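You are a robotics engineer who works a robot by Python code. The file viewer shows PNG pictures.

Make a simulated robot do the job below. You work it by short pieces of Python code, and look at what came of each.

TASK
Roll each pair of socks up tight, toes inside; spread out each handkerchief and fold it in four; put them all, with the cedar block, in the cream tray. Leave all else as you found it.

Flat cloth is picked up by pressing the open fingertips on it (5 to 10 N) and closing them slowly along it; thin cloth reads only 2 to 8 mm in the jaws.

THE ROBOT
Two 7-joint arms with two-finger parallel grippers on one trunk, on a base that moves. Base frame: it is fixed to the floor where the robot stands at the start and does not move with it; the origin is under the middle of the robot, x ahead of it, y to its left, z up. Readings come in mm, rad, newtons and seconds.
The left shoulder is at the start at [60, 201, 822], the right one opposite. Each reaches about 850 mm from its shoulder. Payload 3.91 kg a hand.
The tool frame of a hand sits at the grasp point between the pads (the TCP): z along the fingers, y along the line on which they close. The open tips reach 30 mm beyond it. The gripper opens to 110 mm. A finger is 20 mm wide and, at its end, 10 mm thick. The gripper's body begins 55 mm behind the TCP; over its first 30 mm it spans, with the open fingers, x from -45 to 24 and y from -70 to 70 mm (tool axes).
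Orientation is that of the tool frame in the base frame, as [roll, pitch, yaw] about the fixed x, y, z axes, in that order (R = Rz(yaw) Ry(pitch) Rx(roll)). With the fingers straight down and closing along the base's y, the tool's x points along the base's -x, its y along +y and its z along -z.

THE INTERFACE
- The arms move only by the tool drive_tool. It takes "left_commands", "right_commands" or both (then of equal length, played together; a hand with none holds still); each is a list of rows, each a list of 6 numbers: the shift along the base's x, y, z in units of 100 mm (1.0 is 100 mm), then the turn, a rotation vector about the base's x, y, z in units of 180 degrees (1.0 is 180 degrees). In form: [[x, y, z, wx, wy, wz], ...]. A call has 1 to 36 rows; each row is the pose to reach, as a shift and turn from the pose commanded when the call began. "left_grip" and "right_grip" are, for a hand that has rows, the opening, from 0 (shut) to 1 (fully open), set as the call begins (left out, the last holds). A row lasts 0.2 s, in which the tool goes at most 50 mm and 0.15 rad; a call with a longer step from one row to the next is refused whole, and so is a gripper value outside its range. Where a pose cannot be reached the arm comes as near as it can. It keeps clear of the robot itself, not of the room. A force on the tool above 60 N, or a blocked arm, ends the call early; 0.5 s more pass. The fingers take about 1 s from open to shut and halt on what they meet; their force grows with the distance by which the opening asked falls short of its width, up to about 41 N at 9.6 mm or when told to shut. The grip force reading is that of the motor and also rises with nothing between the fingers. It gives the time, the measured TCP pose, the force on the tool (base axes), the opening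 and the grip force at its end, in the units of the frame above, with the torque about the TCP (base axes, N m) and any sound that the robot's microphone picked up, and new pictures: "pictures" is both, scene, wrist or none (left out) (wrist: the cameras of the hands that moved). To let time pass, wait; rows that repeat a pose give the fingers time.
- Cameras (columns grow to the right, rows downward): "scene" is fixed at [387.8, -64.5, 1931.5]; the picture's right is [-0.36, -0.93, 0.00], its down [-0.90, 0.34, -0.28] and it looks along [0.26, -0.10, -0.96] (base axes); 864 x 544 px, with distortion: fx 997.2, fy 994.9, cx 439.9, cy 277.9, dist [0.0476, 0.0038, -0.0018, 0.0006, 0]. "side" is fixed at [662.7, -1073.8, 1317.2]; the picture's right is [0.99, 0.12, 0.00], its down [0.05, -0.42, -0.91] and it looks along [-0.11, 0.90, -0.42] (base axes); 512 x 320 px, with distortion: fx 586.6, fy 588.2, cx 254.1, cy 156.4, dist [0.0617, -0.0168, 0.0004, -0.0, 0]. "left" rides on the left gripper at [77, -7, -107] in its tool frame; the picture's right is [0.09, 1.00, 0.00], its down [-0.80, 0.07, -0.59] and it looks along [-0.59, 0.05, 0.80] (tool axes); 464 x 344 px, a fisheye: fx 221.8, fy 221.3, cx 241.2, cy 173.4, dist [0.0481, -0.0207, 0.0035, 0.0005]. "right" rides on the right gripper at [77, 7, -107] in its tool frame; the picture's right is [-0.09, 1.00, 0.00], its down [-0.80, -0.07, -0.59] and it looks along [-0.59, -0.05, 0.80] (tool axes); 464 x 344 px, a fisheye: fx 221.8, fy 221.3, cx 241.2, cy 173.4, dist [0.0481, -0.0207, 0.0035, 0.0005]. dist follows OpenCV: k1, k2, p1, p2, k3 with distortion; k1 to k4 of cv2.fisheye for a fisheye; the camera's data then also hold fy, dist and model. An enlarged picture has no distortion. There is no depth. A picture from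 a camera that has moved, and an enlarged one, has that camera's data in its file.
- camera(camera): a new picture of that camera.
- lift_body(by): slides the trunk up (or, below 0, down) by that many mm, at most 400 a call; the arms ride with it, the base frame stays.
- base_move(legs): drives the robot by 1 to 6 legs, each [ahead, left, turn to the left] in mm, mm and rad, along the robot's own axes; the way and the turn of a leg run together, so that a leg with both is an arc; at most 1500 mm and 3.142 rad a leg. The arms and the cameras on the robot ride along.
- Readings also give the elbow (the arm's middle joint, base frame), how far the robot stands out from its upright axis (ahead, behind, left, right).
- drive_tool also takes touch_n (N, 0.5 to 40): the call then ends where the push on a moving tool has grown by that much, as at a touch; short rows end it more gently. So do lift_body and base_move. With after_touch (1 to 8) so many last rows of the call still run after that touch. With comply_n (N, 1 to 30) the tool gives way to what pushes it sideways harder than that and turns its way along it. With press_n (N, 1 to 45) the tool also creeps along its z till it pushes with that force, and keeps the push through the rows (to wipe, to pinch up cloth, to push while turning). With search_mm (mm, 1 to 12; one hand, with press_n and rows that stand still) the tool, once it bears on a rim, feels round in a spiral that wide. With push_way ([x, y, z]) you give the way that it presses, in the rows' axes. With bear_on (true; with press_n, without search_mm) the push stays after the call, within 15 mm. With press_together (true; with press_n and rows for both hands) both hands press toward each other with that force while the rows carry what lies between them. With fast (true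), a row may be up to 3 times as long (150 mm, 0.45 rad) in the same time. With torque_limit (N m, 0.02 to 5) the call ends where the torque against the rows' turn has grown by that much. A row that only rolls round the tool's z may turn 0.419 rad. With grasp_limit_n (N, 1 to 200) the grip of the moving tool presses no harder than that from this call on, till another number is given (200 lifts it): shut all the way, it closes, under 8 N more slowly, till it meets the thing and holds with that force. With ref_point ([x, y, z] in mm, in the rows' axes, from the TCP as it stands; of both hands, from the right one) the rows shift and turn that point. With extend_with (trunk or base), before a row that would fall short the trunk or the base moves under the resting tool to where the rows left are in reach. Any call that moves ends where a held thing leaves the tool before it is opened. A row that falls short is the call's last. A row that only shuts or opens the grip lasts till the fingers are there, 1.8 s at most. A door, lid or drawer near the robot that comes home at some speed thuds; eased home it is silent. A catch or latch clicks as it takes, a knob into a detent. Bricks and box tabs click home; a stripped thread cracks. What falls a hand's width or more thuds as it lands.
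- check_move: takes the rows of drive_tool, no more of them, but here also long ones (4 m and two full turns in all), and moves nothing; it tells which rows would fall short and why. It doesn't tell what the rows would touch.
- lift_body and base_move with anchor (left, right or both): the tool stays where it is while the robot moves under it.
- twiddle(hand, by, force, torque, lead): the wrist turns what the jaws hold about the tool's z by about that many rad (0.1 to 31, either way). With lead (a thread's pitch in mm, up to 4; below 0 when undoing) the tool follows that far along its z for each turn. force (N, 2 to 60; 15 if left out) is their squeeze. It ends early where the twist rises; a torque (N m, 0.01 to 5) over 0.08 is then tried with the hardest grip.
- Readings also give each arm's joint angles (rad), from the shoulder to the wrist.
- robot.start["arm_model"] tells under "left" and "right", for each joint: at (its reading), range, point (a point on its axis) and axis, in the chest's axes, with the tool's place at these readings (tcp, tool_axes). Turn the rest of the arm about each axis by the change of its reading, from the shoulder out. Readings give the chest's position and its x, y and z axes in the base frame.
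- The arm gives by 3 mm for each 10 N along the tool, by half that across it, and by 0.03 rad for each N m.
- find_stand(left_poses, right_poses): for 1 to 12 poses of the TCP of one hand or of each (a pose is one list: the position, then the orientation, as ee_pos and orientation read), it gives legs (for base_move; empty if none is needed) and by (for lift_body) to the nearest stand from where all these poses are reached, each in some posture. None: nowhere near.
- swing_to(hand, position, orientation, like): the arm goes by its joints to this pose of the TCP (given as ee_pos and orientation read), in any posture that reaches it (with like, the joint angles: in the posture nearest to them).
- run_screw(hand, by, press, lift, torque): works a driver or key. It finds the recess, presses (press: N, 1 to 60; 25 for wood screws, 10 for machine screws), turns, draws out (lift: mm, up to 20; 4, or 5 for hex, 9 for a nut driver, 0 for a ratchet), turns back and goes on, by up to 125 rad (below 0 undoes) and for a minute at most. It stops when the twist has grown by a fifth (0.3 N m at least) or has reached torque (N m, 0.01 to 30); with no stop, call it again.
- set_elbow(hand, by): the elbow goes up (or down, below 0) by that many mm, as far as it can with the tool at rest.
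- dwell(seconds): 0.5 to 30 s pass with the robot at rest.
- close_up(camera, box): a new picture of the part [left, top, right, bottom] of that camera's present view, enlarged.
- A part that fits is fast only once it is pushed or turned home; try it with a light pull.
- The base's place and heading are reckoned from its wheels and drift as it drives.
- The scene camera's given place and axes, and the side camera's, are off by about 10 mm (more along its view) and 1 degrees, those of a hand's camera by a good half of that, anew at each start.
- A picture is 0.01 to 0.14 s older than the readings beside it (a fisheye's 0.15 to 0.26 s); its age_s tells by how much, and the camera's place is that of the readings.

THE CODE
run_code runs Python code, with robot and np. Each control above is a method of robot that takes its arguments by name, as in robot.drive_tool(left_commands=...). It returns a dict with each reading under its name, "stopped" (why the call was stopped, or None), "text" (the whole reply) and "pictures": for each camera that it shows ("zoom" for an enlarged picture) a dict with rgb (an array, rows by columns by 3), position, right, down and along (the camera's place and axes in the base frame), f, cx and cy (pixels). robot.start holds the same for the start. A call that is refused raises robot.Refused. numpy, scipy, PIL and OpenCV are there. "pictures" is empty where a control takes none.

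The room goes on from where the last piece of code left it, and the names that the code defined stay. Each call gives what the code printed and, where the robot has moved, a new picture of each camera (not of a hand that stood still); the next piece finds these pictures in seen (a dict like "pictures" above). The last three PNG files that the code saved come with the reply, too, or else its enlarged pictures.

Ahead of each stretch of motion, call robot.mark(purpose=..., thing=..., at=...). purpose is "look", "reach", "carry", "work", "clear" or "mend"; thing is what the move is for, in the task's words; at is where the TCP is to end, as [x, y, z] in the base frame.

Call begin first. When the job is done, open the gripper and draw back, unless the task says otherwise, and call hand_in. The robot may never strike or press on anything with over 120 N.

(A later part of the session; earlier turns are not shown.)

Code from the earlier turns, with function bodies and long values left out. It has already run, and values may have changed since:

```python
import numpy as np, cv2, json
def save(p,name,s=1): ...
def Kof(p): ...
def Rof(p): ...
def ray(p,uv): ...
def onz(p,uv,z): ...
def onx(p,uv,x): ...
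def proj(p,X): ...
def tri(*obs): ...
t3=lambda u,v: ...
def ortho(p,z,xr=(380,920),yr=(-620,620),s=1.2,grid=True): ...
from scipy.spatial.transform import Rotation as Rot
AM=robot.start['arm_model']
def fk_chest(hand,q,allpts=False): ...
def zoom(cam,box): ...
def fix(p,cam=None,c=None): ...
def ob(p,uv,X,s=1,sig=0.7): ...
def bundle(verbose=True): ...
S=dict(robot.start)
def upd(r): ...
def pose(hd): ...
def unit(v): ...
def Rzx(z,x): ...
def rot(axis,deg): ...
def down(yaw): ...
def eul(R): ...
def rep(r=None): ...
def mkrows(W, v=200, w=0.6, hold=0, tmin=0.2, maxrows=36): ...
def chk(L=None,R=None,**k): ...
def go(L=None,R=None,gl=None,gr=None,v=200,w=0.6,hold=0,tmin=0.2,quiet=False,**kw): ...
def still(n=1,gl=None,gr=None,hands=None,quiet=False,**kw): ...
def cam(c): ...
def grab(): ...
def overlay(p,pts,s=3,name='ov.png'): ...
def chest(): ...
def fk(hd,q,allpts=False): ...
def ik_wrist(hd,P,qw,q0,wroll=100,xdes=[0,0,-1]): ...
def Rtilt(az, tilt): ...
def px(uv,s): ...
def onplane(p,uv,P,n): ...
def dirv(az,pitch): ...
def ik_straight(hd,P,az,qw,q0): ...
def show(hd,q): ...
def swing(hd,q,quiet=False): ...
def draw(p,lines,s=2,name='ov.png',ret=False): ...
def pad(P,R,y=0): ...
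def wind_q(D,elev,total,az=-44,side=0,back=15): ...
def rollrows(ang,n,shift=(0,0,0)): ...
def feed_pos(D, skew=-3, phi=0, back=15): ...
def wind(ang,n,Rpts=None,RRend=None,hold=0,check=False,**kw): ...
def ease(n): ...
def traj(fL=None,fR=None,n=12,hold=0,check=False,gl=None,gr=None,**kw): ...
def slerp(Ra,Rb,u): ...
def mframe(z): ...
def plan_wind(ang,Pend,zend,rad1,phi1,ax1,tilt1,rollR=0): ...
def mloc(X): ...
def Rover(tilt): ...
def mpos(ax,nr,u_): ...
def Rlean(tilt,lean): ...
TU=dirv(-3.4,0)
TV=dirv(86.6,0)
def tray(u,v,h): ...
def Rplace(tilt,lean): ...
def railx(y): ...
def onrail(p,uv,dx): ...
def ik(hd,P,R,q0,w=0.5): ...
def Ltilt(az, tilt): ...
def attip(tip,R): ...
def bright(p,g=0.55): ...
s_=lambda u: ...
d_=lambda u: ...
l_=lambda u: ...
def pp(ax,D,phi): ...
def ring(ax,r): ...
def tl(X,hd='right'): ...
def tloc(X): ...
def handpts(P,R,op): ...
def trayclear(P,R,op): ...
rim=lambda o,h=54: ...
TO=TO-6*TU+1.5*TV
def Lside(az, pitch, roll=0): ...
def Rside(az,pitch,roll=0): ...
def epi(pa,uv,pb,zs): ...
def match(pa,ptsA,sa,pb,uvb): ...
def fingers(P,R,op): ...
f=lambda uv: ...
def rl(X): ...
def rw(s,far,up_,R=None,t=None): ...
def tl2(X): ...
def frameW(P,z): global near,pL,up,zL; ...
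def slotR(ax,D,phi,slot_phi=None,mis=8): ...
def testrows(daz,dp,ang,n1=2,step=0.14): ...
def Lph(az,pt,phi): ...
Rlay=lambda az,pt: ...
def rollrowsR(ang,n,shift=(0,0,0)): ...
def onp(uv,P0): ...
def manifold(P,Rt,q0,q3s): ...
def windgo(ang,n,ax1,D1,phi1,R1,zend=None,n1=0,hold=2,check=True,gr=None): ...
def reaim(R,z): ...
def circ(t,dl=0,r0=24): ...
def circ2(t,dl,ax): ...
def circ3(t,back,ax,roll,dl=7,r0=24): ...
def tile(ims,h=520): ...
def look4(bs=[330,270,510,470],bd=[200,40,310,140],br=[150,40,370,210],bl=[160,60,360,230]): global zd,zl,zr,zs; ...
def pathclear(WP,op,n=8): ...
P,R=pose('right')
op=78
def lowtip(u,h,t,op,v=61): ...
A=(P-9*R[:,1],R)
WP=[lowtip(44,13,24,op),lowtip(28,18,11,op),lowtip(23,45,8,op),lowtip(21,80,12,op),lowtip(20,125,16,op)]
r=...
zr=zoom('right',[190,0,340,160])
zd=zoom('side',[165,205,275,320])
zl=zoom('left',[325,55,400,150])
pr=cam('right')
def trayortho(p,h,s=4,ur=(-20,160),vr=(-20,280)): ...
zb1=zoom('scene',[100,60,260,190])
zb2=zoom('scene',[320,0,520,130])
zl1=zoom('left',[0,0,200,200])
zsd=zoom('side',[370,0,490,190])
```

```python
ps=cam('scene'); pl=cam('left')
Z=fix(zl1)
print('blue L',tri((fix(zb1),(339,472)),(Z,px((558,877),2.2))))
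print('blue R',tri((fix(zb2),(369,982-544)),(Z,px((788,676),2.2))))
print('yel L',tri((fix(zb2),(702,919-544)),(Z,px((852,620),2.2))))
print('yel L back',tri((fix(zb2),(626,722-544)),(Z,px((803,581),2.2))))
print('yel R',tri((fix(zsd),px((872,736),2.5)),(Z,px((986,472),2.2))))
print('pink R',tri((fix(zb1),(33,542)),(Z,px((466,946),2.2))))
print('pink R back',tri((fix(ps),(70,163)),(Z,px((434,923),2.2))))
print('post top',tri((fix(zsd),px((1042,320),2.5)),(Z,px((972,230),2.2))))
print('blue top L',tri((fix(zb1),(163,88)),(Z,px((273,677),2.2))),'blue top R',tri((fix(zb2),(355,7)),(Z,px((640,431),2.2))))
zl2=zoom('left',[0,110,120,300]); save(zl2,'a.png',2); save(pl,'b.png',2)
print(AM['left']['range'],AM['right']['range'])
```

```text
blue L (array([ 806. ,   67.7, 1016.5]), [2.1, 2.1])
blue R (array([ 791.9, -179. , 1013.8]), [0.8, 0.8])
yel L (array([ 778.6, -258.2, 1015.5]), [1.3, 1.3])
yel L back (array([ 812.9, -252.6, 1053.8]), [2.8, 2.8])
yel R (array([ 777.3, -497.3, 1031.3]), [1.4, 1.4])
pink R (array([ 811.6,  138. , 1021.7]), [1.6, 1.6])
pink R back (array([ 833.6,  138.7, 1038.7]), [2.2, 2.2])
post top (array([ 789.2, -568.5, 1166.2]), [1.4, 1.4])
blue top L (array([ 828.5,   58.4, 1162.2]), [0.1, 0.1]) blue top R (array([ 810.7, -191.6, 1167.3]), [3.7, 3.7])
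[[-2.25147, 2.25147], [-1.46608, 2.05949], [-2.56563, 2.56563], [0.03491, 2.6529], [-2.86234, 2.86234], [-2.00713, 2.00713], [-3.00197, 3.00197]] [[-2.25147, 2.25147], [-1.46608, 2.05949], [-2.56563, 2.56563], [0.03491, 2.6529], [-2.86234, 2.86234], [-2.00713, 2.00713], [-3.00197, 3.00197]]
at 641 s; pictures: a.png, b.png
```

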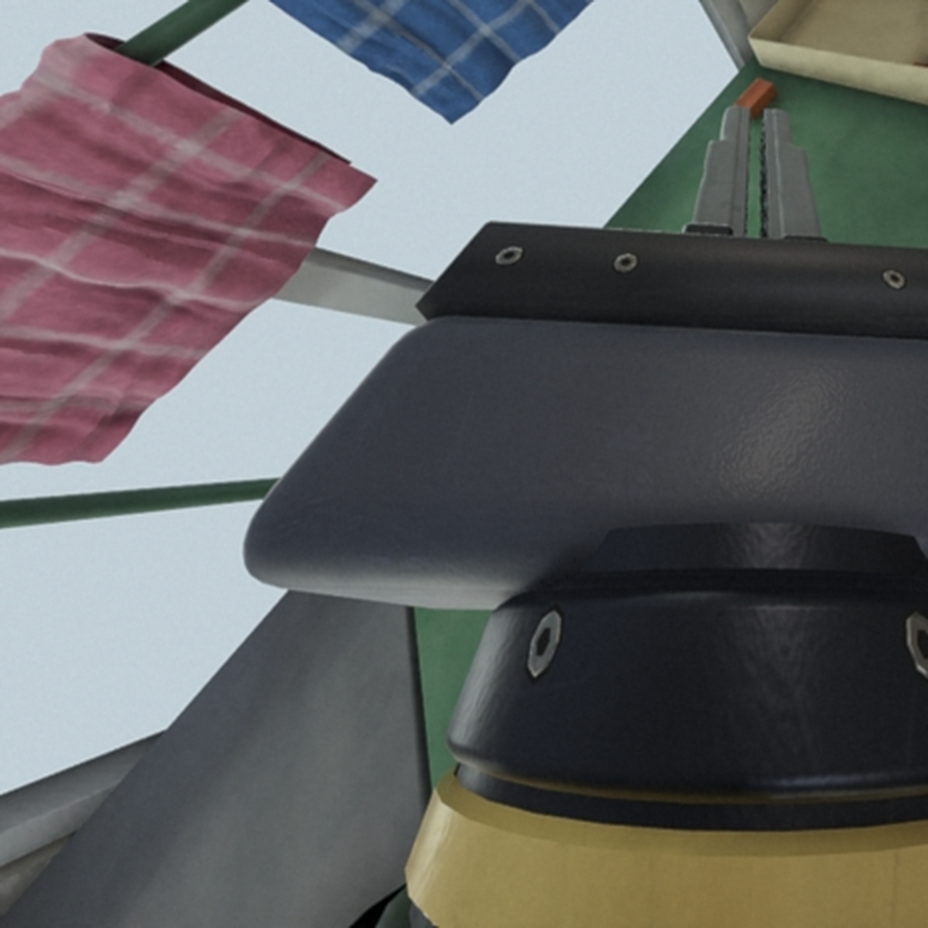

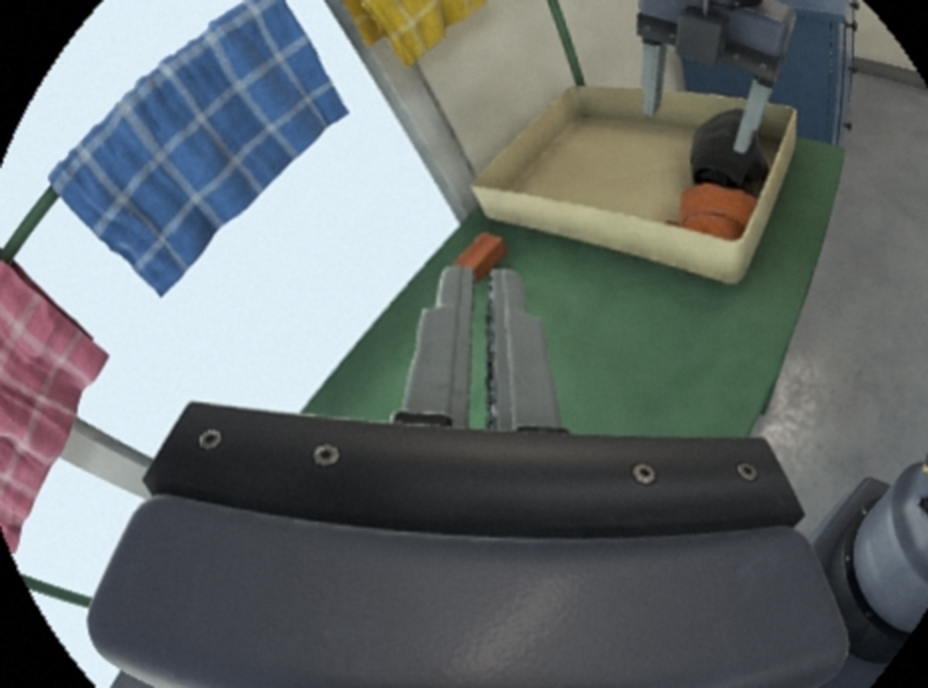

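```python
print('pink L',onrail(fix(zl2),px((103,461),2),-14).round(0),onrail(fix(zl2),px((103,461),2),-24).round(0))
YAW=-2.9
EX=rot([0,0,1],YAW)@np.array([1.,0,0]); EY=rot([0,0,1],YAW)@np.array([0,1.,0])
def tb(a,y,h=0):
    # table frame: a = distance behind the front edge, y along the edge, h above the top
    return np.array([408,0,767.])+a*EX+y*EY+np.array([0,0,h])
def tbl(X): v=np.array(X)-np.array([408,0,767.]); return np.round(np.stack([v@EX,v@EY,v[...,2]],-1),0)
def Rh(hd,phi,b):
    s=1 if hd=='left' else -1; t=np.radians(b)
    return rot([0,0,1],YAW)@rot([0,1,0],phi)@Rzx([np.sin(t),-s*np.cos(t),0],[0,0,-1])
CL=np.array([806,68,1016.]); CR=np.array([792,-179,1014.])
yc=50; hw=118
for hd,C,s in (('left',CL,1),('right',CR,-1)):
    q=np.array(S[hd+'_joint angles'])
    P0,R0=pose(hd); Rg=Rh(hd,0,45); E=C+[0,0,11]
    chain=[attip(E-35*Rg[:,2],Rg),attip(E+17*Rg[:,2],Rg),attip(tb(300,-30+s*hw,300),Rh(hd,35,40)),attip(tb(270,0+s*hw,310),Rh(hd,70,30)),attip(tb(290,yc+s*hw,290),Rh(hd,90,25)),attip(tb(170,yc+s*hw,130),Rh(hd,100,35)),attip(tb(40,yc+s*hw,20),Rh(hd,90,45)),attip(tb(-15,yc+s*hw,4),Rh(hd,90,45)),
           attip(tb(20,yc+s*hw,70),Rh(hd,130,25)),attip(tb(110,yc+s*hw,120),Rh(hd,180,0)),attip(tb(200,yc+s*hw,80),Rh(hd,225,-25)),attip(tb(240,yc+s*hw,16),Rh(hd,255,-45))]
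    print(hd); prev=(P0,R0)
    for P,R in chain:
        rv=Rot.from_matrix(R@prev[1].T).as_rotvec()
        for u in np.linspace(0,1,7)[1:]:
            q,e=ik(hd,prev[0]+(P-prev[0])*u,Rot.from_rotvec(rv*u).as_matrix()@prev[1],q)
        print(' ',P.round(0),q.round(2),round(e,1),fk(hd,q,True)[2][3].round(0)); prev=(P,R)
```

```text
pink L [ 823.  384. 1005.] [ 813.  376. 1008.]
left
  [ 762.  116. 1027.] [ 0.66  0.99  1.56  1.49 -1.09  0.29 -0.14] 0.0 [416. 482. 937.]
  [ 797.   78. 1027.] [ 0.48  1.04  1.47  1.33 -1.12  0.3  -0.15] 0.0 [450. 442. 937.]
  [ 697.   96. 1078.] [ 0.52  0.78  1.59  1.27 -0.75  0.9   0.2 ] 0.0 [ 398.  449. 1008.]
  [ 680.  130. 1091.] [ 0.37  0.84  1.56  0.86 -0.49  1.45  0.43] 0.0 [ 427.  418. 1003.]
  [ 708.  180. 1070.] [ 0.25  0.95  1.51  0.47 -0.42  1.78  0.55] 0.0 [458. 388. 983.]
  [591. 184. 914.] [ 0.85  0.93  1.59  1.46 -0.35  1.41  0.69] 0.0 [371. 517. 942.]
  [458. 187. 808.] [ 1.31  0.88  1.78  2.14 -0.52  1.08  0.66] 0.0 [259. 566. 939.]
  [403. 190. 792.] [ 1.49  0.9   1.9   2.33 -0.51  1.04  0.68] 0.0 [212. 576. 929.]
  [446. 194. 847.] [ 1.29  1.02  1.64  2.   -0.1   1.26  0.93] 0.0 [273. 576. 893.]
  [528. 192. 887.] [1.25 0.96 1.46 1.9  0.31 1.04 1.48] 0.0 [280. 569. 913.]
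  [609. 185. 856.] [1.03 0.64 1.14 1.84 0.46 0.77 2.15] 0.0 [ 295.  512. 1016.]
  [652. 177. 803.] [0.51 0.58 0.66 1.61 0.14 0.88 2.91] 0.0 [ 354.  438. 1056.]
right
  [ 744. -223. 1025.] [ 1.13  0.97  1.75  1.41 -0.43  0.55 -0.82] 0.0 [ 314. -449.  913.]
  [ 782. -188. 1025.] [ 0.96  0.98  1.65  1.32 -0.46  0.51 -0.81] 0.0 [ 354. -427.  920.]
  [ 683. -185. 1078.] [ 1.05  0.6   1.61  1.21 -0.23  1.05 -0.26] 0.0 [ 289. -397. 1027.]
  [ 665. -157. 1091.] [ 0.68  0.65  1.39  0.84 -0.14  1.55  0.23] 0.0 [ 354. -360. 1029.]
  [ 693. -110. 1070.] [ 0.45  0.79  1.28  0.69 -0.12  1.64  0.52] 0.0 [ 411. -326. 1008.]
  [ 576. -101.  914.] [ 1.    0.65  1.39  1.56 -0.03  1.3   0.46] 0.0 [ 305. -400. 1015.]
  [443. -91. 808.] [ 1.59  0.53  1.77  2.22 -0.13  0.92  0.3 ] 0.0 [ 189. -408. 1035.]
  [389. -88. 792.] [ 1.84  0.6   2.    2.4  -0.16  0.89  0.33] 0.0 [ 142. -416. 1020.]
  [431. -96. 847.] [1.46 0.71 1.53 2.08 0.19 1.22 0.61] 0.0 [ 217. -441.  986.]
  [ 513. -103.  887.] [1.37 0.7  1.32 1.99 0.62 1.1  1.18] 0.0 [ 237. -435.  992.]
  [ 594. -105.  856.] [1.11 0.46 1.03 1.93 0.73 0.82 1.94] 0.0 [ 260. -377. 1059.]
  [ 638. -101.  803.] [0.56 0.47 0.58 1.7  0.26 0.84 2.83] 0.0 [ 323. -327. 1076.]
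at 641 s; pictures: none, as the robot has not moved
```

```python
RgL=Rh('left',0,50); RgR=Rh('right',0,50)
preL=attip(CL+[0,0,11]-32*RgL[:,2],RgL); preR=attip(CR+[0,0,11]-32*RgR[:,2],RgR)
for hd,(P,R) in (('left',preL),('right',preR)):
    rv=Rot.from_matrix(R@pose(hd)[1].T).as_rotvec(); print(hd,P.round(0),np.degrees(np.linalg.norm(rv)).round(0),(rv/np.linalg.norm(rv))@pose(hd)[1][:,2])
print({k:float(v) for k,v in pathclear([pose('right'),preR],78,15)[0].items()})
r=chk(L=[preL],R=[preR],v=200,w=0.7)
if 'every' in r['text']:
    robot.mark(purpose='reach',thing='blue handkerchief (its two lower corners)',at=preL[0].tolist())
    r=go(L=[preL],R=[preR],gl=44,gr=44,v=200,w=0.7,grasp_limit_n=200)
    print(S['left_elbow'],S['right_elbow'])
zl=zoom('left',[150,30,330,210]); zr=zoom('right',[150,30,330,210])
save(tile([zl['rgb'],zr['rgb']],696),'a.png')
```

```text
left [ 761.  110. 1027.] 151.0 0.9887898180816197
right [ 743. -216. 1025.] 95.0 0.5175856090525293
{'near': 68.0, 'far': 156.0, 'left': 82.0, 'right': 202.0, 'floor': 122.0}
21 rows: every row is in reach
t=646.6 stop=None
 L p=[761.5, 110.0, 1026.9] z=[0.73, -0.68, 0.0] x=[0.0, -0.0, -1.0] F=[1.2, 0.5, -0.5] open=43.9 gf=0.1 q=[2.13, -0.89, 1.67, 1.55, 2.22, 1.2, -1.8]
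 R p=[742.8, -216.9, 1024.9] z=[0.8, 0.6, 0.0] x=[0.0, -0.0, -1.0] F=[-0.6, -1.1, -2.4] open=44.2 gf=0.0 q=[1.17, 0.88, 1.69, 1.5, -0.37, 0.4, -0.8]
[334.0, 121.0, 1097.0] [296.0, -445.0, 943.0]
at 647 s; pictures: scene, right, left, side, a.png
```

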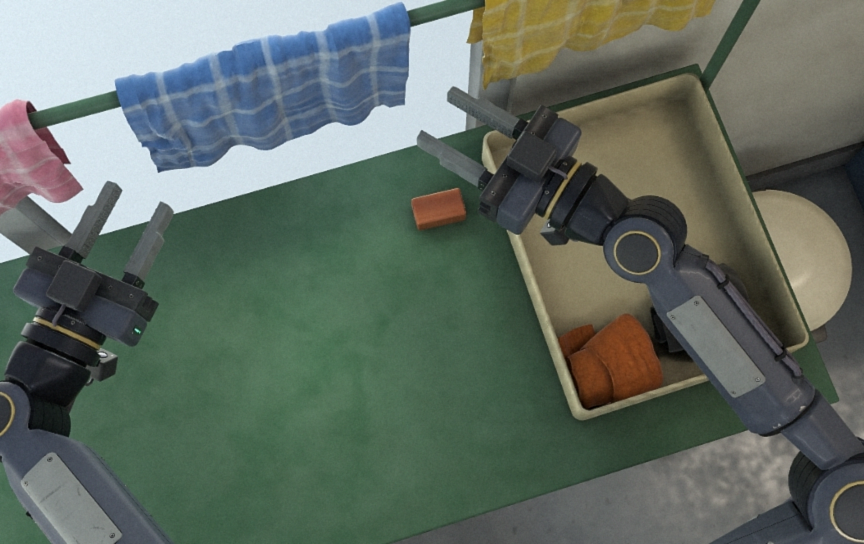

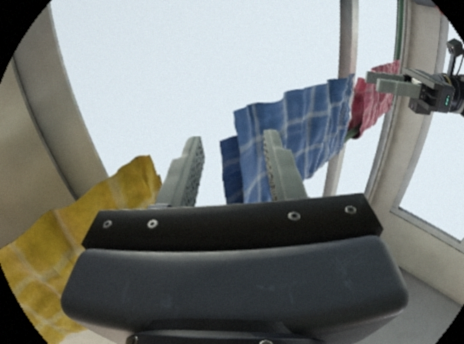

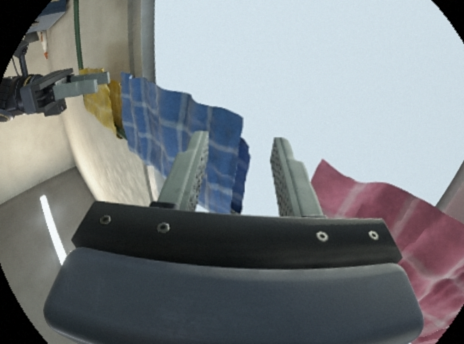

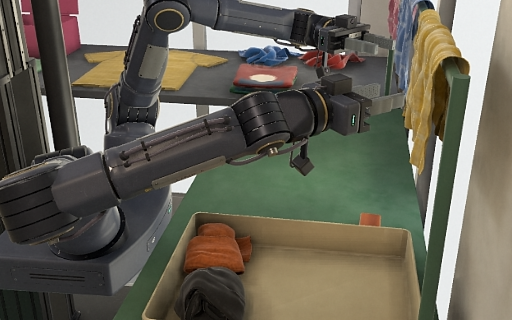

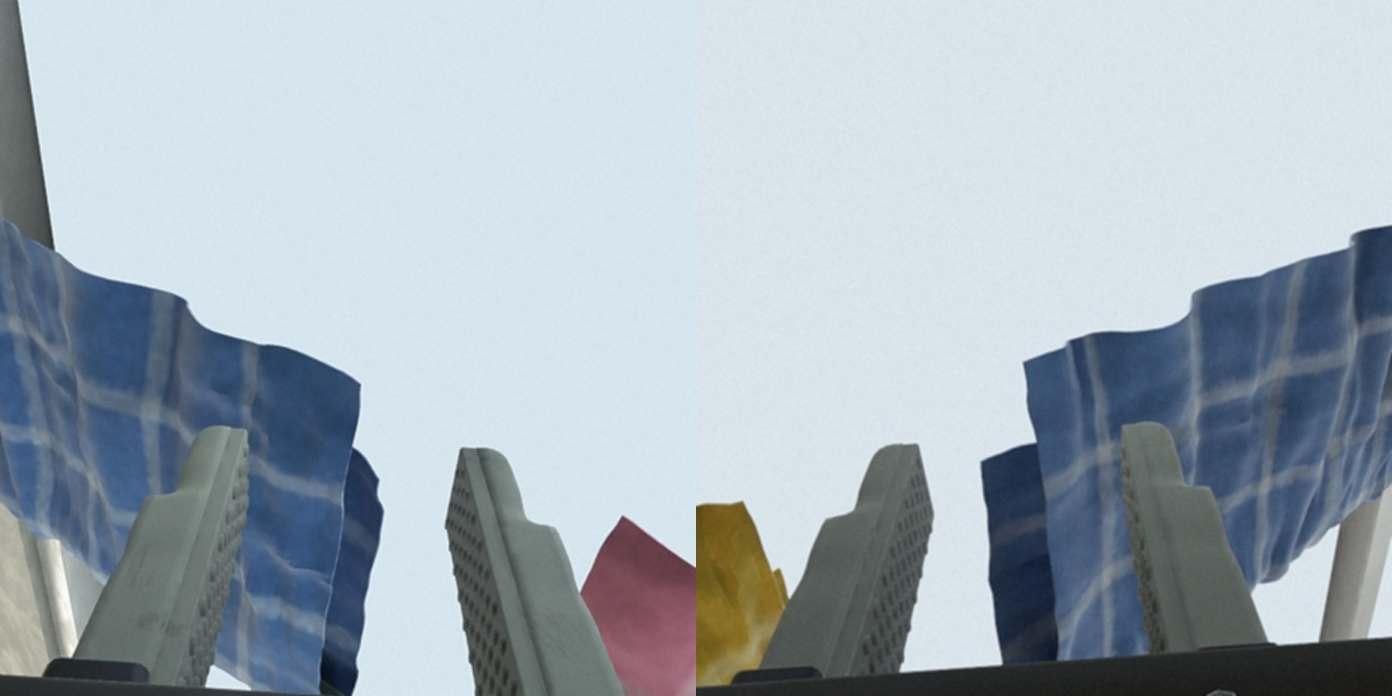

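```python
a=px((361,384),1.5); b=px((1024-696,362),1.5)
X1=tri((fix(zb1),(339,472)),(fix(zl),a)); X2=tri((fix(zb2),(369,982-544)),(fix(zr),b))
print(X1,tl(X1[0],'left'),X2,tl(X2[0],'right'))
print('3view',tri((fix(zb1),(339,472)),(fix(zl),a),(Z,px((558,877),2.2))),tri((fix(zb2),(369,982-544)),(fix(zr),b),(Z,px((788,676),2.2))))
print('pinkR',tri((fix(zb1),(33,542)),(fix(zl),px((623,516),1.5))),'yelL',tri((fix(zb2),(702,919-544)),(fix(zr),px((744-696,502),1.5))))
def chainH(hd,C,yc=50,hw=118,y0=-55):
    s=1 if hd=='left' else -1; Rg=Rh(hd,0,50); E=C+[0,0,11]
    return [attip(E+17*Rg[:,2],Rg),attip(tb(300,y0+s*110,300),Rh(hd,30,45)),attip(tb(260,y0+30+s*110,310),Rh(hd,55,40)),attip(tb(290,yc+s*hw,290),Rh(hd,60,35)),attip(tb(170,yc+s*hw,130),Rh(hd,95,40)),attip(tb(40,yc+s*hw,20),Rh(hd,90,45)),attip(tb(-15,yc+s*hw,4),Rh(hd,90,45))]
r=chk(L=chainH('left',CL),R=chainH('right',CR))
q=np.array(S['left_joint angles']); prev=pose('left'); hd='left'
for P,R in chainH('left',CL):
    rv=Rot.from_matrix(R@prev[1].T).as_rotvec()
    for u in np.linspace(0,1,7)[1:]:
        q,e=ik(hd,prev[0]+(P-prev[0])*u,Rot.from_rotvec(rv*u).as_matrix()@prev[1],q)
    print(' ',P.round(0),q.round(2),round(e,1),fk(hd,q,True)[2][3].round(0)); prev=(P,R)
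```

```text
(array([ 806.3,   70.4, 1016.7]), [0.7, 0.7]) [10.  1. 60.] (array([ 793. , -178. , 1011.4]), [0.7, 0.7]) [14.  1. 64.]
3view (array([ 806.9,   68.6, 1016.6]), [1.6, 1.9, 2.9]) (array([ 792.5, -178.8, 1012.3]), [0.6, 1.7, 1.8])
pinkR (array([ 811.1,  139.6, 1022.5]), [0.2, 0.2]) yelL (array([ 780.4, -256.8, 1013.2]), [0.9, 0.9])
28 rows: left hand would fall short: row 13, 14, 15, 16, 17, 18, 19, 20 (row 13: joint 1 at its end (1 is at the shoulder); short by 4.0 mm and 0.0 rad; another posture of the arm reaches the last pose; with extend_with the robot looks for a place from which the rows are in reach)
  [ 796.   77. 1027.] [ 2.2  -0.97  1.73  1.39  2.28  1.11 -1.75] 0.0 [ 358.  108. 1077.]
  [ 693.   62. 1078.] [ 1.93 -0.82  1.49  1.36  1.65  1.28 -0.95] 0.0 [ 280.  118. 1118.]
  [ 662.   95. 1093.] [ 2.1  -0.75  1.53  1.11  1.48  1.66 -0.49] 0.0 [ 310.  155. 1122.]
  [ 699.  178. 1072.] [ 2.2  -0.68  1.57  1.21  1.45  1.7  -0.59] 35.8 [ 319.  185. 1127.]
  [589. 182. 916.] [ 2.2  -0.79  1.57  1.55  1.18  1.92 -0.53] 13.2 [ 335.  156. 1112.]
  [458. 187. 808.] [ 1.99 -0.78  1.4   2.15  1.03  1.66 -1.02] 0.0 [ 292.  134. 1121.]
  [403. 190. 792.] [ 1.89 -0.76  1.27  2.33  0.95  1.62 -1.14] 0.0 [ 268.  131. 1126.]
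at 647 s; pictures: scene, side
```

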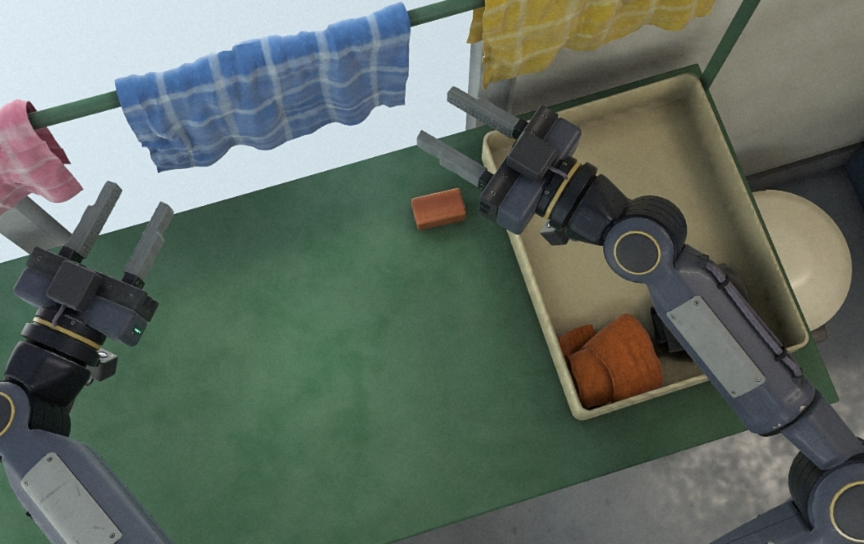

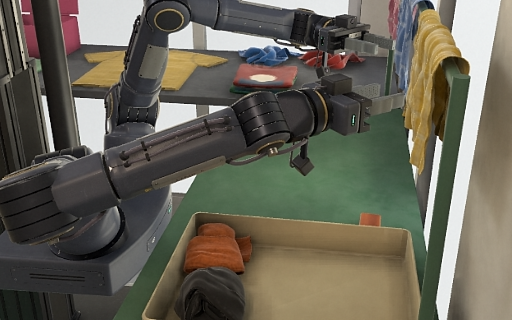

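```python
q0=np.array(S['left_joint angles']); P,R=pose('left')
qa,e=ik('left',P,R,[0.66,0.99,1.56,1.49,-1.09,0.29,-0.14]); print(qa.round(2),e)
M=manifold(P,R,qa,np.arange(1.5,-0.7,-0.25))
for m in M:
    qt=m[:7]; path=[fk('left',q0+(qt-q0)*u) for u in np.linspace(0,1,21)]
    pts=[handpts(p,Rr,44) for p,Rr in path]
    dx=[(X[:,0]-0.045*X[:,1]).max() for X in pts]
    print(m[:7].round(2),m[7:].round(0),'dev',round(max(np.linalg.norm(p-P) for p,_ in path)),'maxx',round(max(dx)),'zmin',round(min(X[:,2].min() for X in pts)),'mid',path[10][0].round(0))
```

```text
[ 0.59  0.75  1.27  1.55 -1.01  0.05  0.03] 0.0022678955007660816
[ 0.64  0.92  1.5   1.55 -1.57  0.24  0.41] [410. 477. 958.] dev 162 maxx 800 zmin 930 mid [ 646.  209. 1074.]
[ 0.59  0.73  1.25  1.55 -0.82  0.04 -0.14] [ 382.  460. 1014.] dev 167 maxx 800 zmin 930 mid [ 661.  210. 1110.]
[ 0.48  0.6   1.    1.55 -1.71 -0.14  0.9 ] [ 362.  435. 1054.] dev 214 maxx 803 zmin 930 mid [ 674.  275. 1091.]
[ 0.34  0.51  0.75  1.55 -1.55 -0.26  0.86] [ 348.  409. 1080.] dev 238 maxx 804 zmin 930 mid [ 674.  293. 1112.]
[ 0.18  0.45  0.5   1.55 -1.48 -0.37  0.88] [ 339.  385. 1098.] dev 265 maxx 805 zmin 930 mid [ 670.  313. 1131.]
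[ 0.    0.42  0.25  1.55 -1.42 -0.45  0.91] [ 332.  362. 1111.] dev 292 maxx 807 zmin 930 mid [ 663.  336. 1149.]
[-0.18  0.41  0.    1.55 -1.37 -0.53  0.94] [ 327.  339. 1121.] dev 319 maxx 808 zmin 930 mid [ 656.  360. 1163.]
[-0.37  0.42 -0.25  1.55 -1.32 -0.61  0.97] [ 323.  315. 1128.] dev 345 maxx 810 zmin 930 mid [ 650.  387. 1172.]
[-0.54  0.45 -0.5   1.55 -1.27 -0.7   1.01] [ 320.  288. 1133.] dev 370 maxx 813 zmin 930 mid [ 645.  418. 1174.]
at 647 s; pictures: none, as the robot has not moved
```

```python
CL=np.array([806.3,70,1016.7]); CR=np.array([793,-178,1012.])
preL=attip(CL+[0,0,11]-30*RgL[:,2],RgL)
qt,e=ik('left',preL[0],preL[1],[0.63,0.87,1.42,1.55,-1.3,0.18,0.2]); print(qt.round(2))
robot.mark(purpose='reach',thing='blue handkerchief (left corner, elbow outward)',at=preL[0].tolist())
r=upd(robot.swing_to(hand='left',position=preL[0].tolist(),orientation=eul(preL[1]),like=[float(x) for x in qt])); rep(); print(r['text'][:300]); print(S['left_elbow'])
r=chk(L=chainH('left',CL),R=chainH('right',CR))
```

```text
[ 0.62  0.8   1.35  1.54 -1.31  0.11  0.28]
solution.py:74: UserWarning: Gimbal lock detected. Setting third angle to zero since it is not possible to uniquely determine all angles.
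t=651.5 stop=None
 L p=[763.3, 111.1, 1027.4] z=[0.73, -0.68, -0.0] x=[0.0, 0.0, -1.0] F=[1.1, 0.7, -0.4] open=43.9 gf=0.0 q=[0.61, 0.77, 1.3, 1.55, -1.2, 0.07, 0.2]
 R p=[743.3, -216.3, 1025.2] z=[0.8, 0.6, -0.0] x=[-0.0, -0.0, -1.0] F=[-0.9, -0.8, -2.6] open=44.2 gf=0.0 q=[1.17, 0.88, 1.69, 1.5, -0.37, 0.4, -0.8]
clock: 651.5
left_ee_pos: [763.3, 111.1, 1027.4]
left_orientation: [-1.063, 1.571, -1.81]
left_ft_force: [1.1, 0.7, -0.4]
left_ft_torque: [-0.07, -0.03, -0.14]
left_opening: 43.9
left_gripper_force: 0.0
left_joint angles: [0.607, 0.768, 1.304, 1.546, -1.197, 0.073, 0.197]
left_elbow: [386.0, 466.0, 
[386.0, 466.0, 1005.0]
28 rows: every row is in reach
at 652 s; pictures: scene, right, left, side
```

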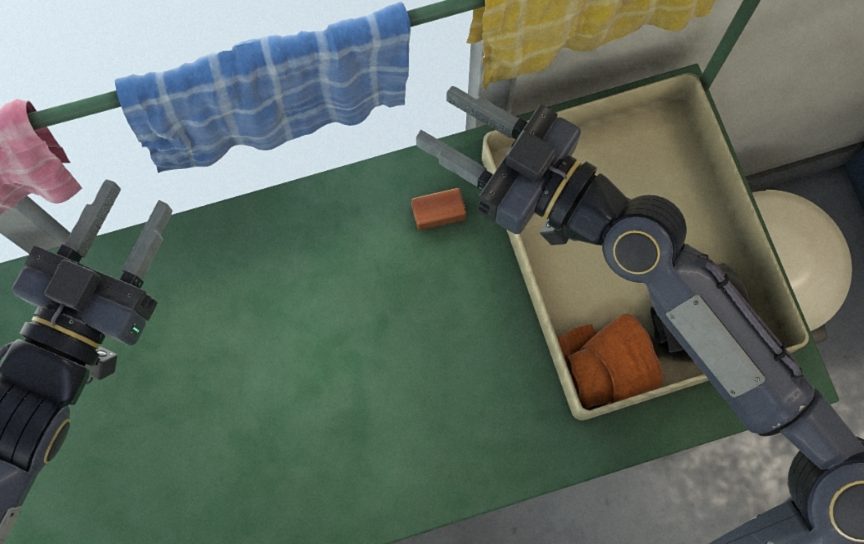

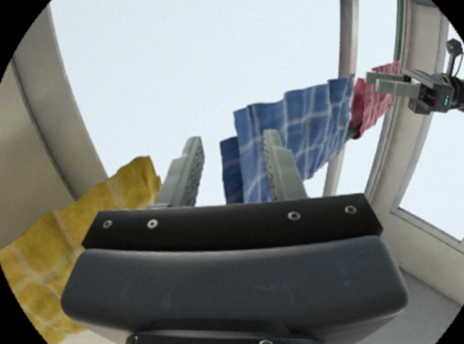

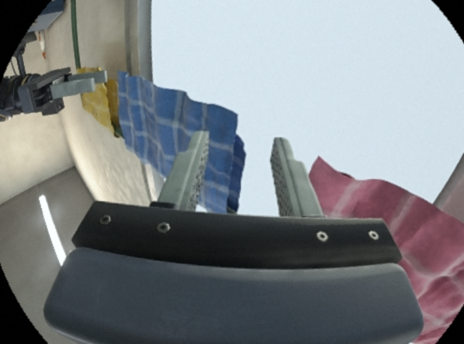

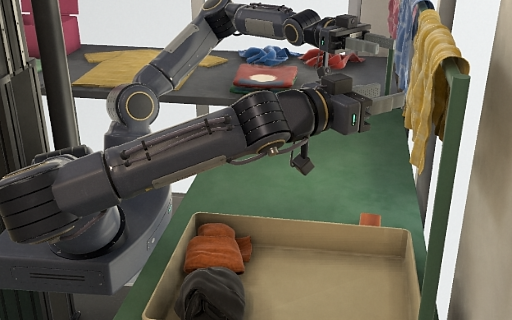

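```python
zl=zoom('left',[150,30,330,210])
def findcorner(p,uv,win=14):
    g=cv2.cvtColor(np.ascontiguousarray(p['rgb']).astype(np.uint8),cv2.COLOR_RGB2GRAY).astype(np.float32)
    u,v=int(uv[0]),int(uv[1]); sub=g[v-win:v+win+1,u-win:u+win+1]; H=cv2.cornerMinEigenVal(sub,5,3); k=np.unravel_index(H.argmax(),H.shape)
    return np.array([u-win+k[1],v-win+k[0]],float)
uv=findcorner(zl,((238-150)*464/180,(113-30)*464/180)); print(uv)
X1=tri((fix(zb1),(339,472)),(fix(zl),uv)); print(X1,tl(X1[0],'left'))
CL=(CL+X1[0])/2
gL=attip(CL+[0,0,12]+18*RgL[:,2],RgL); gR=attip(CR+[0,0,12]+18*RgR[:,2],RgR)
r=chk(L=[gL],R=[gR],v=70)
robot.mark(purpose='reach',thing='blue handkerchief (pinch its two lower corners)',at=gL[0].tolist())
r=go(L=[gL],R=[gR],v=70,quiet=True)
r=still(4,gl=0,gr=0)
def lookh(b=[150,60,330,240]):
    global zl,zr
    zl=zoom('left',b); zr=zoom('right',b); save(tile([zl['rgb'],zr['rgb']],696),'a.png')
lookh()
```

```text
[218. 217.]
(array([ 806.9,   67.3, 1007.1]), [4.9, 4.9]) [20. -3. 62.]
5 rows: every row is in reach
t=655.1 stop=None
 L p=[797.2, 77.1, 1024.5] z=[0.73, -0.68, -0.0] x=[-0.0, 0.0, -1.0] F=[0.8, 0.9, -0.4] open=1.7 gf=40.8 q=[0.44, 0.85, 1.22, 1.4, -1.27, 0.1, 0.23]
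 R p=[783.7, -185.6, 1024.0] z=[0.79, 0.61, -0.0] x=[-0.0, 0.0, -1.0] F=[-1.0, -0.7, -2.5] open=1.7 gf=40.8 q=[0.99, 0.88, 1.57, 1.4, -0.4, 0.35, -0.78]
at 655 s; pictures: scene, right, left, side, a.png
```

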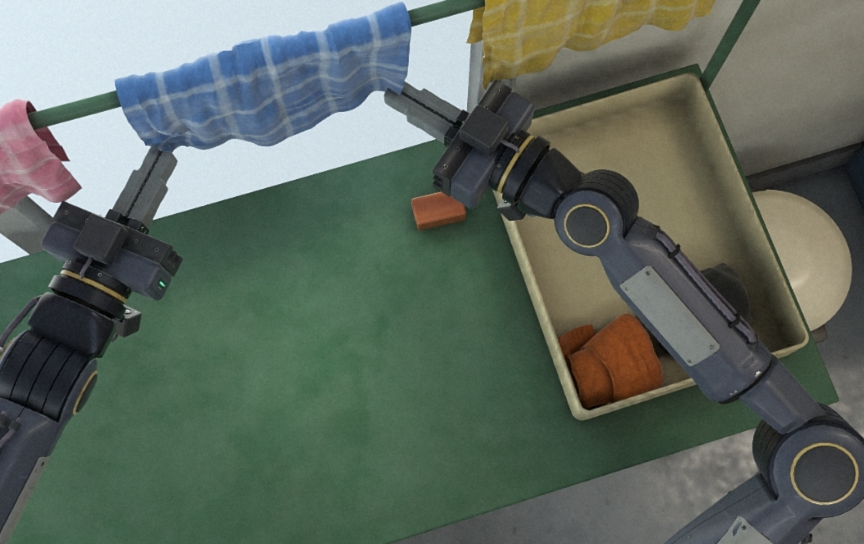

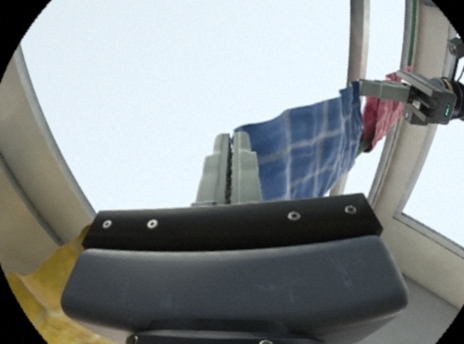

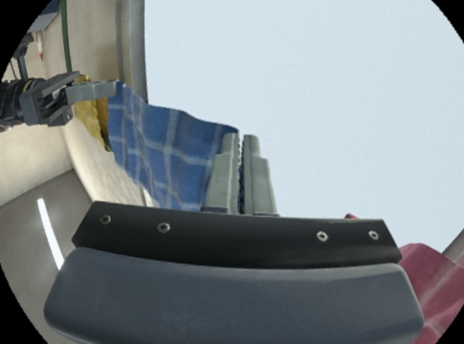

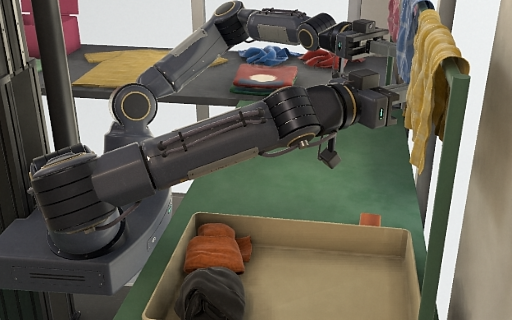

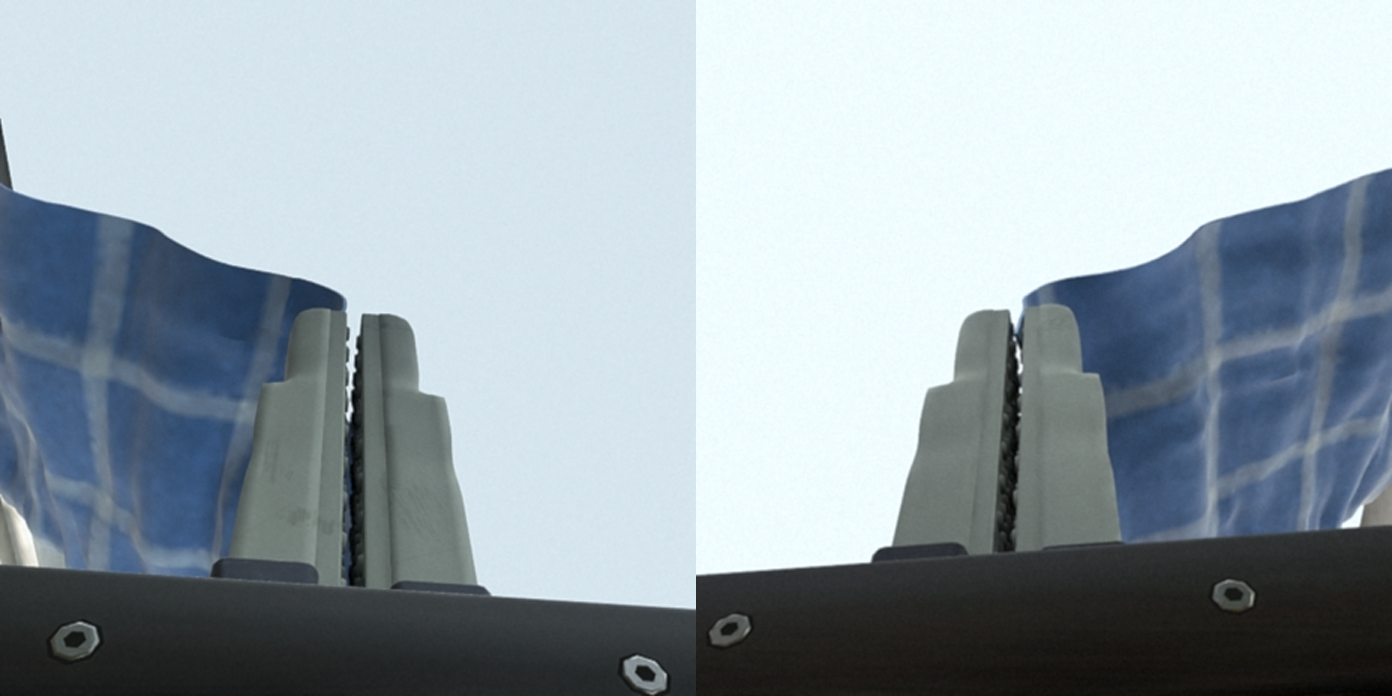

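```python
z1=zoom('scene',[120,110,210,185]); z2=zoom('scene',[350,55,440,130])
z3=zoom('left',[205,110,275,200]); z4=zoom('right',[195,110,265,200])
save(np.vstack([z1['rgb'],z2['rgb']]),'a.png'); save(tile([z3['rgb'],z4['rgb']],696),'b.png')
```

```text
at 655 s; pictures: a.png, b.png
```

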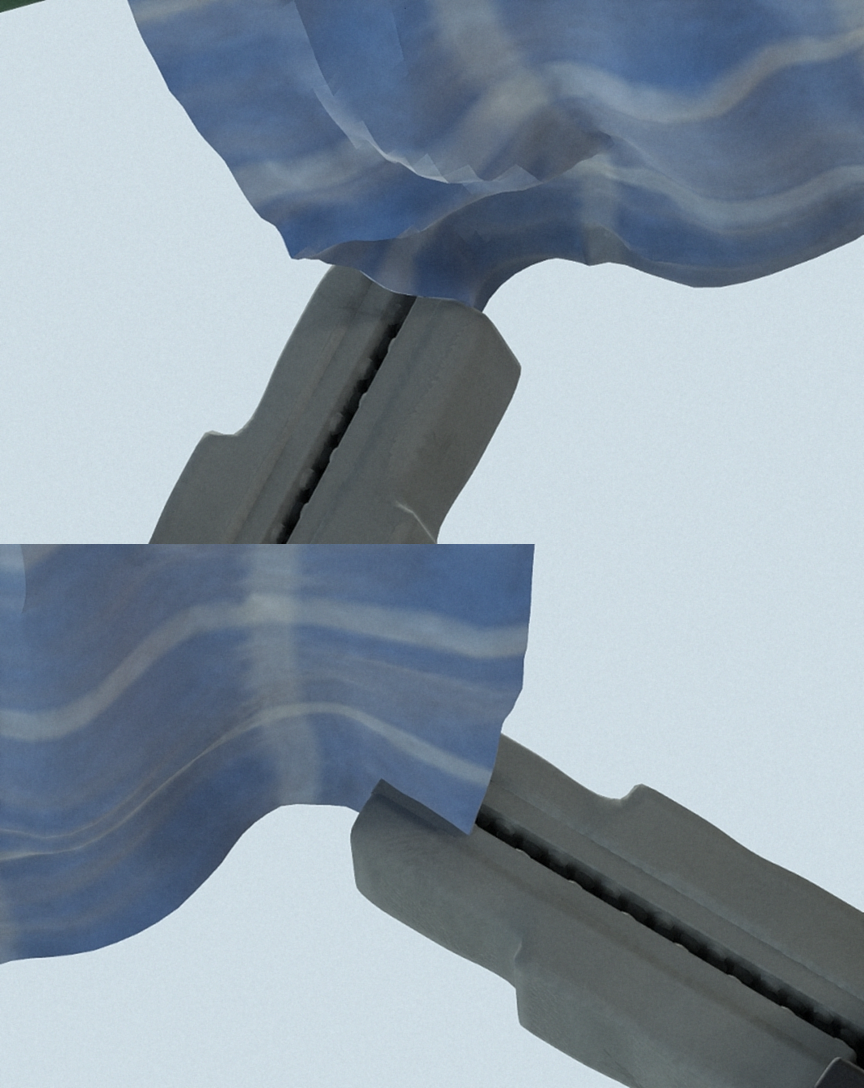

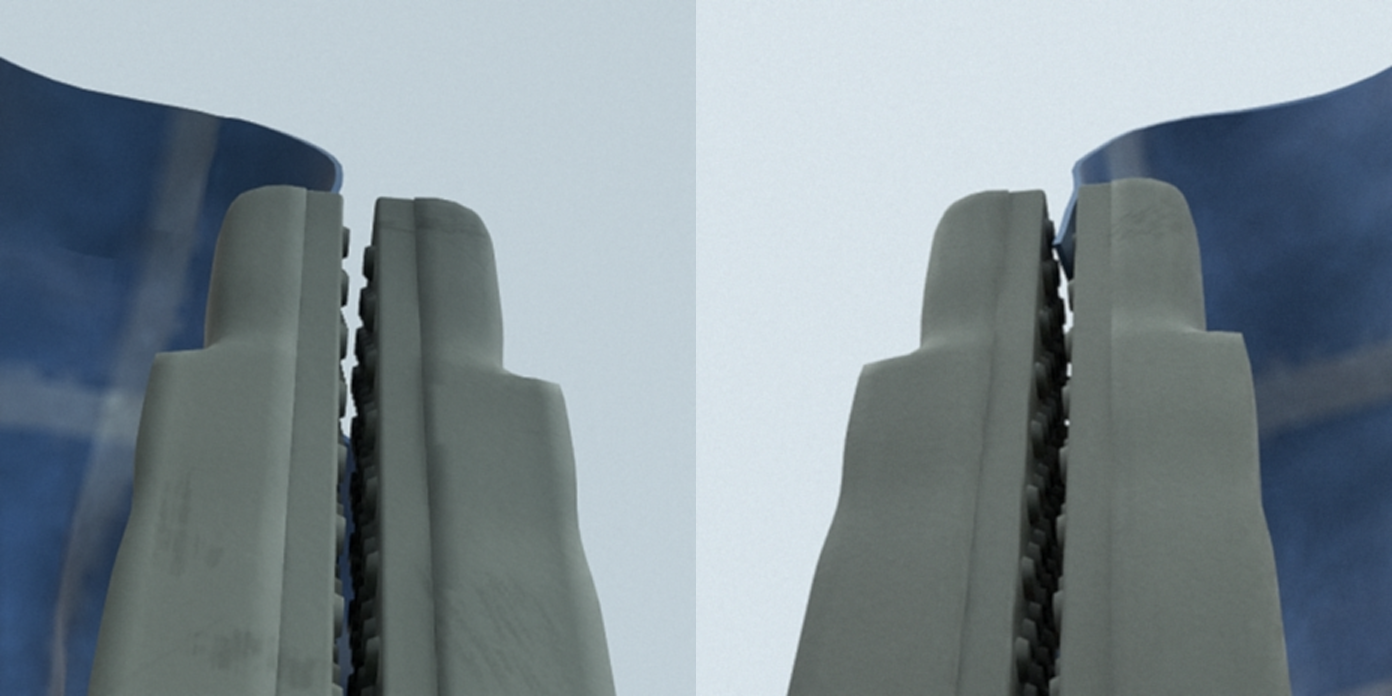

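```python
PL,RL_=pose('left'); PR,RR_=pose('right')
def outline(P,R,y=0): return [P+R@np.array(v) for v in [(10,y,0),(10,y,30),(-10,y,30),(-10,y,0)]]
save(np.vstack([draw(z1,[outline(PL,RL_)]+fingers(PL,RL_,2),1,ret=True),draw(z2,[outline(PR,RR_)]+fingers(PR,RR_,2),1,ret=True)]),'a.png')
print('L edge at finger top',tl(onplane(fix(z1),(415,297),PL,RL_[:,1]),'left'))
print('R edge at finger top',tl(onplane(fix(z2),(470,833-544),PR,RR_[:,1]),'right'),tl(onplane(fix(z2),(381,780-544),PR,RR_[:,1]),'right'))
```

```text
L edge at finger top [-7.  0. 30.]
R edge at finger top [-5. -0. 17.] [-6. -0. 31.]
at 655 s; pictures: a.png
```

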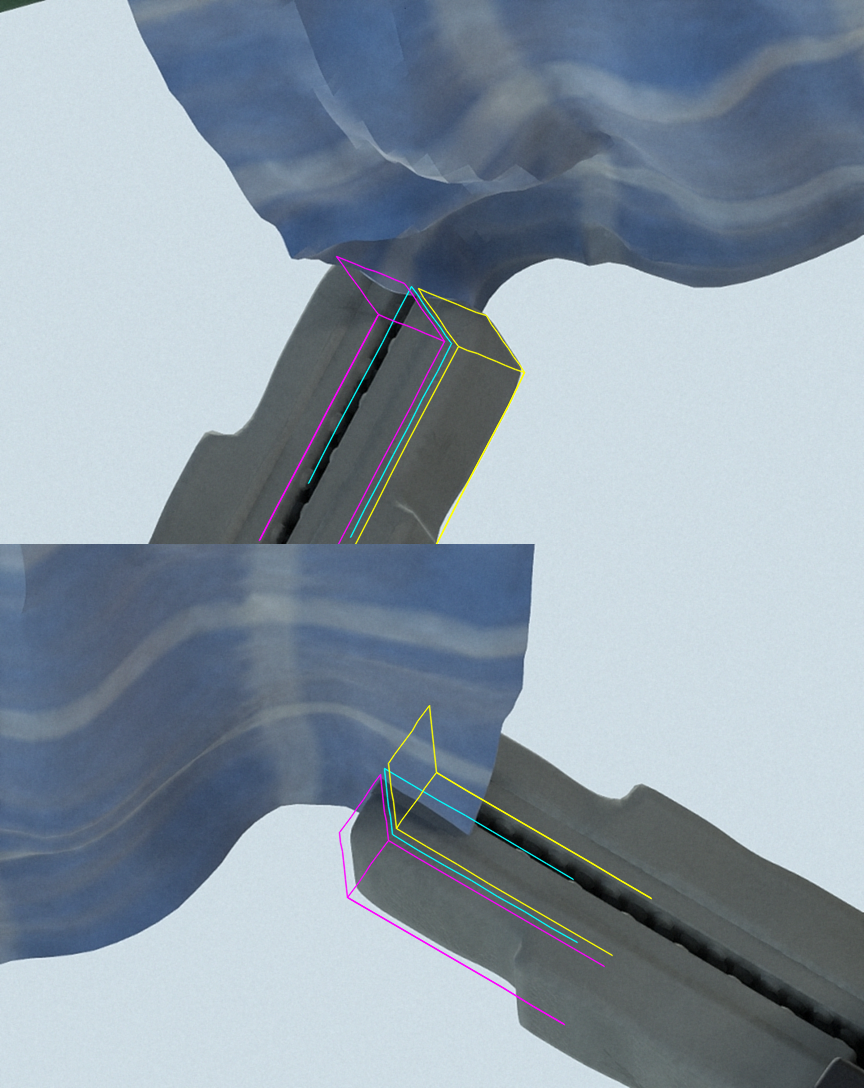

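```python
gL=attip([809,45,1028],RgL)
robot.mark(purpose='mend',thing='blue handkerchief (deeper pinch of the left corner)',at=gL[0].tolist())
r=go(L=[gL],gl=48,v=25,hold=2)
zl=zoom('left',[150,60,330,240]); z1=zoom('scene',[110,110,220,200])
PL,RL_=pose('left')
save(zl,'a.png',1.5); draw(z1,[outline(PL,RL_)],1,'b.png')
```

```text
t=656.6 stop=None
 L p=[786.4, 64.6, 1027.5] z=[0.73, -0.68, 0.0] x=[0.0, -0.0, -1.0] F=[1.2, 1.0, -0.6] open=48.2 gf=0.2 q=[0.35, 0.73, 1.02, 1.44, -1.24, -0.02, 0.35]
 R p=[783.7, -185.6, 1023.9] z=[0.8, 0.61, 0.0] x=[0.0, -0.0, -1.0] F=[-0.8, -0.5, -2.7] open=1.7 gf=41.8 q=[0.99, 0.88, 1.57, 1.4, -0.4, 0.35, -0.78]
at 657 s; pictures: scene, left, side, a.png, b.png
```

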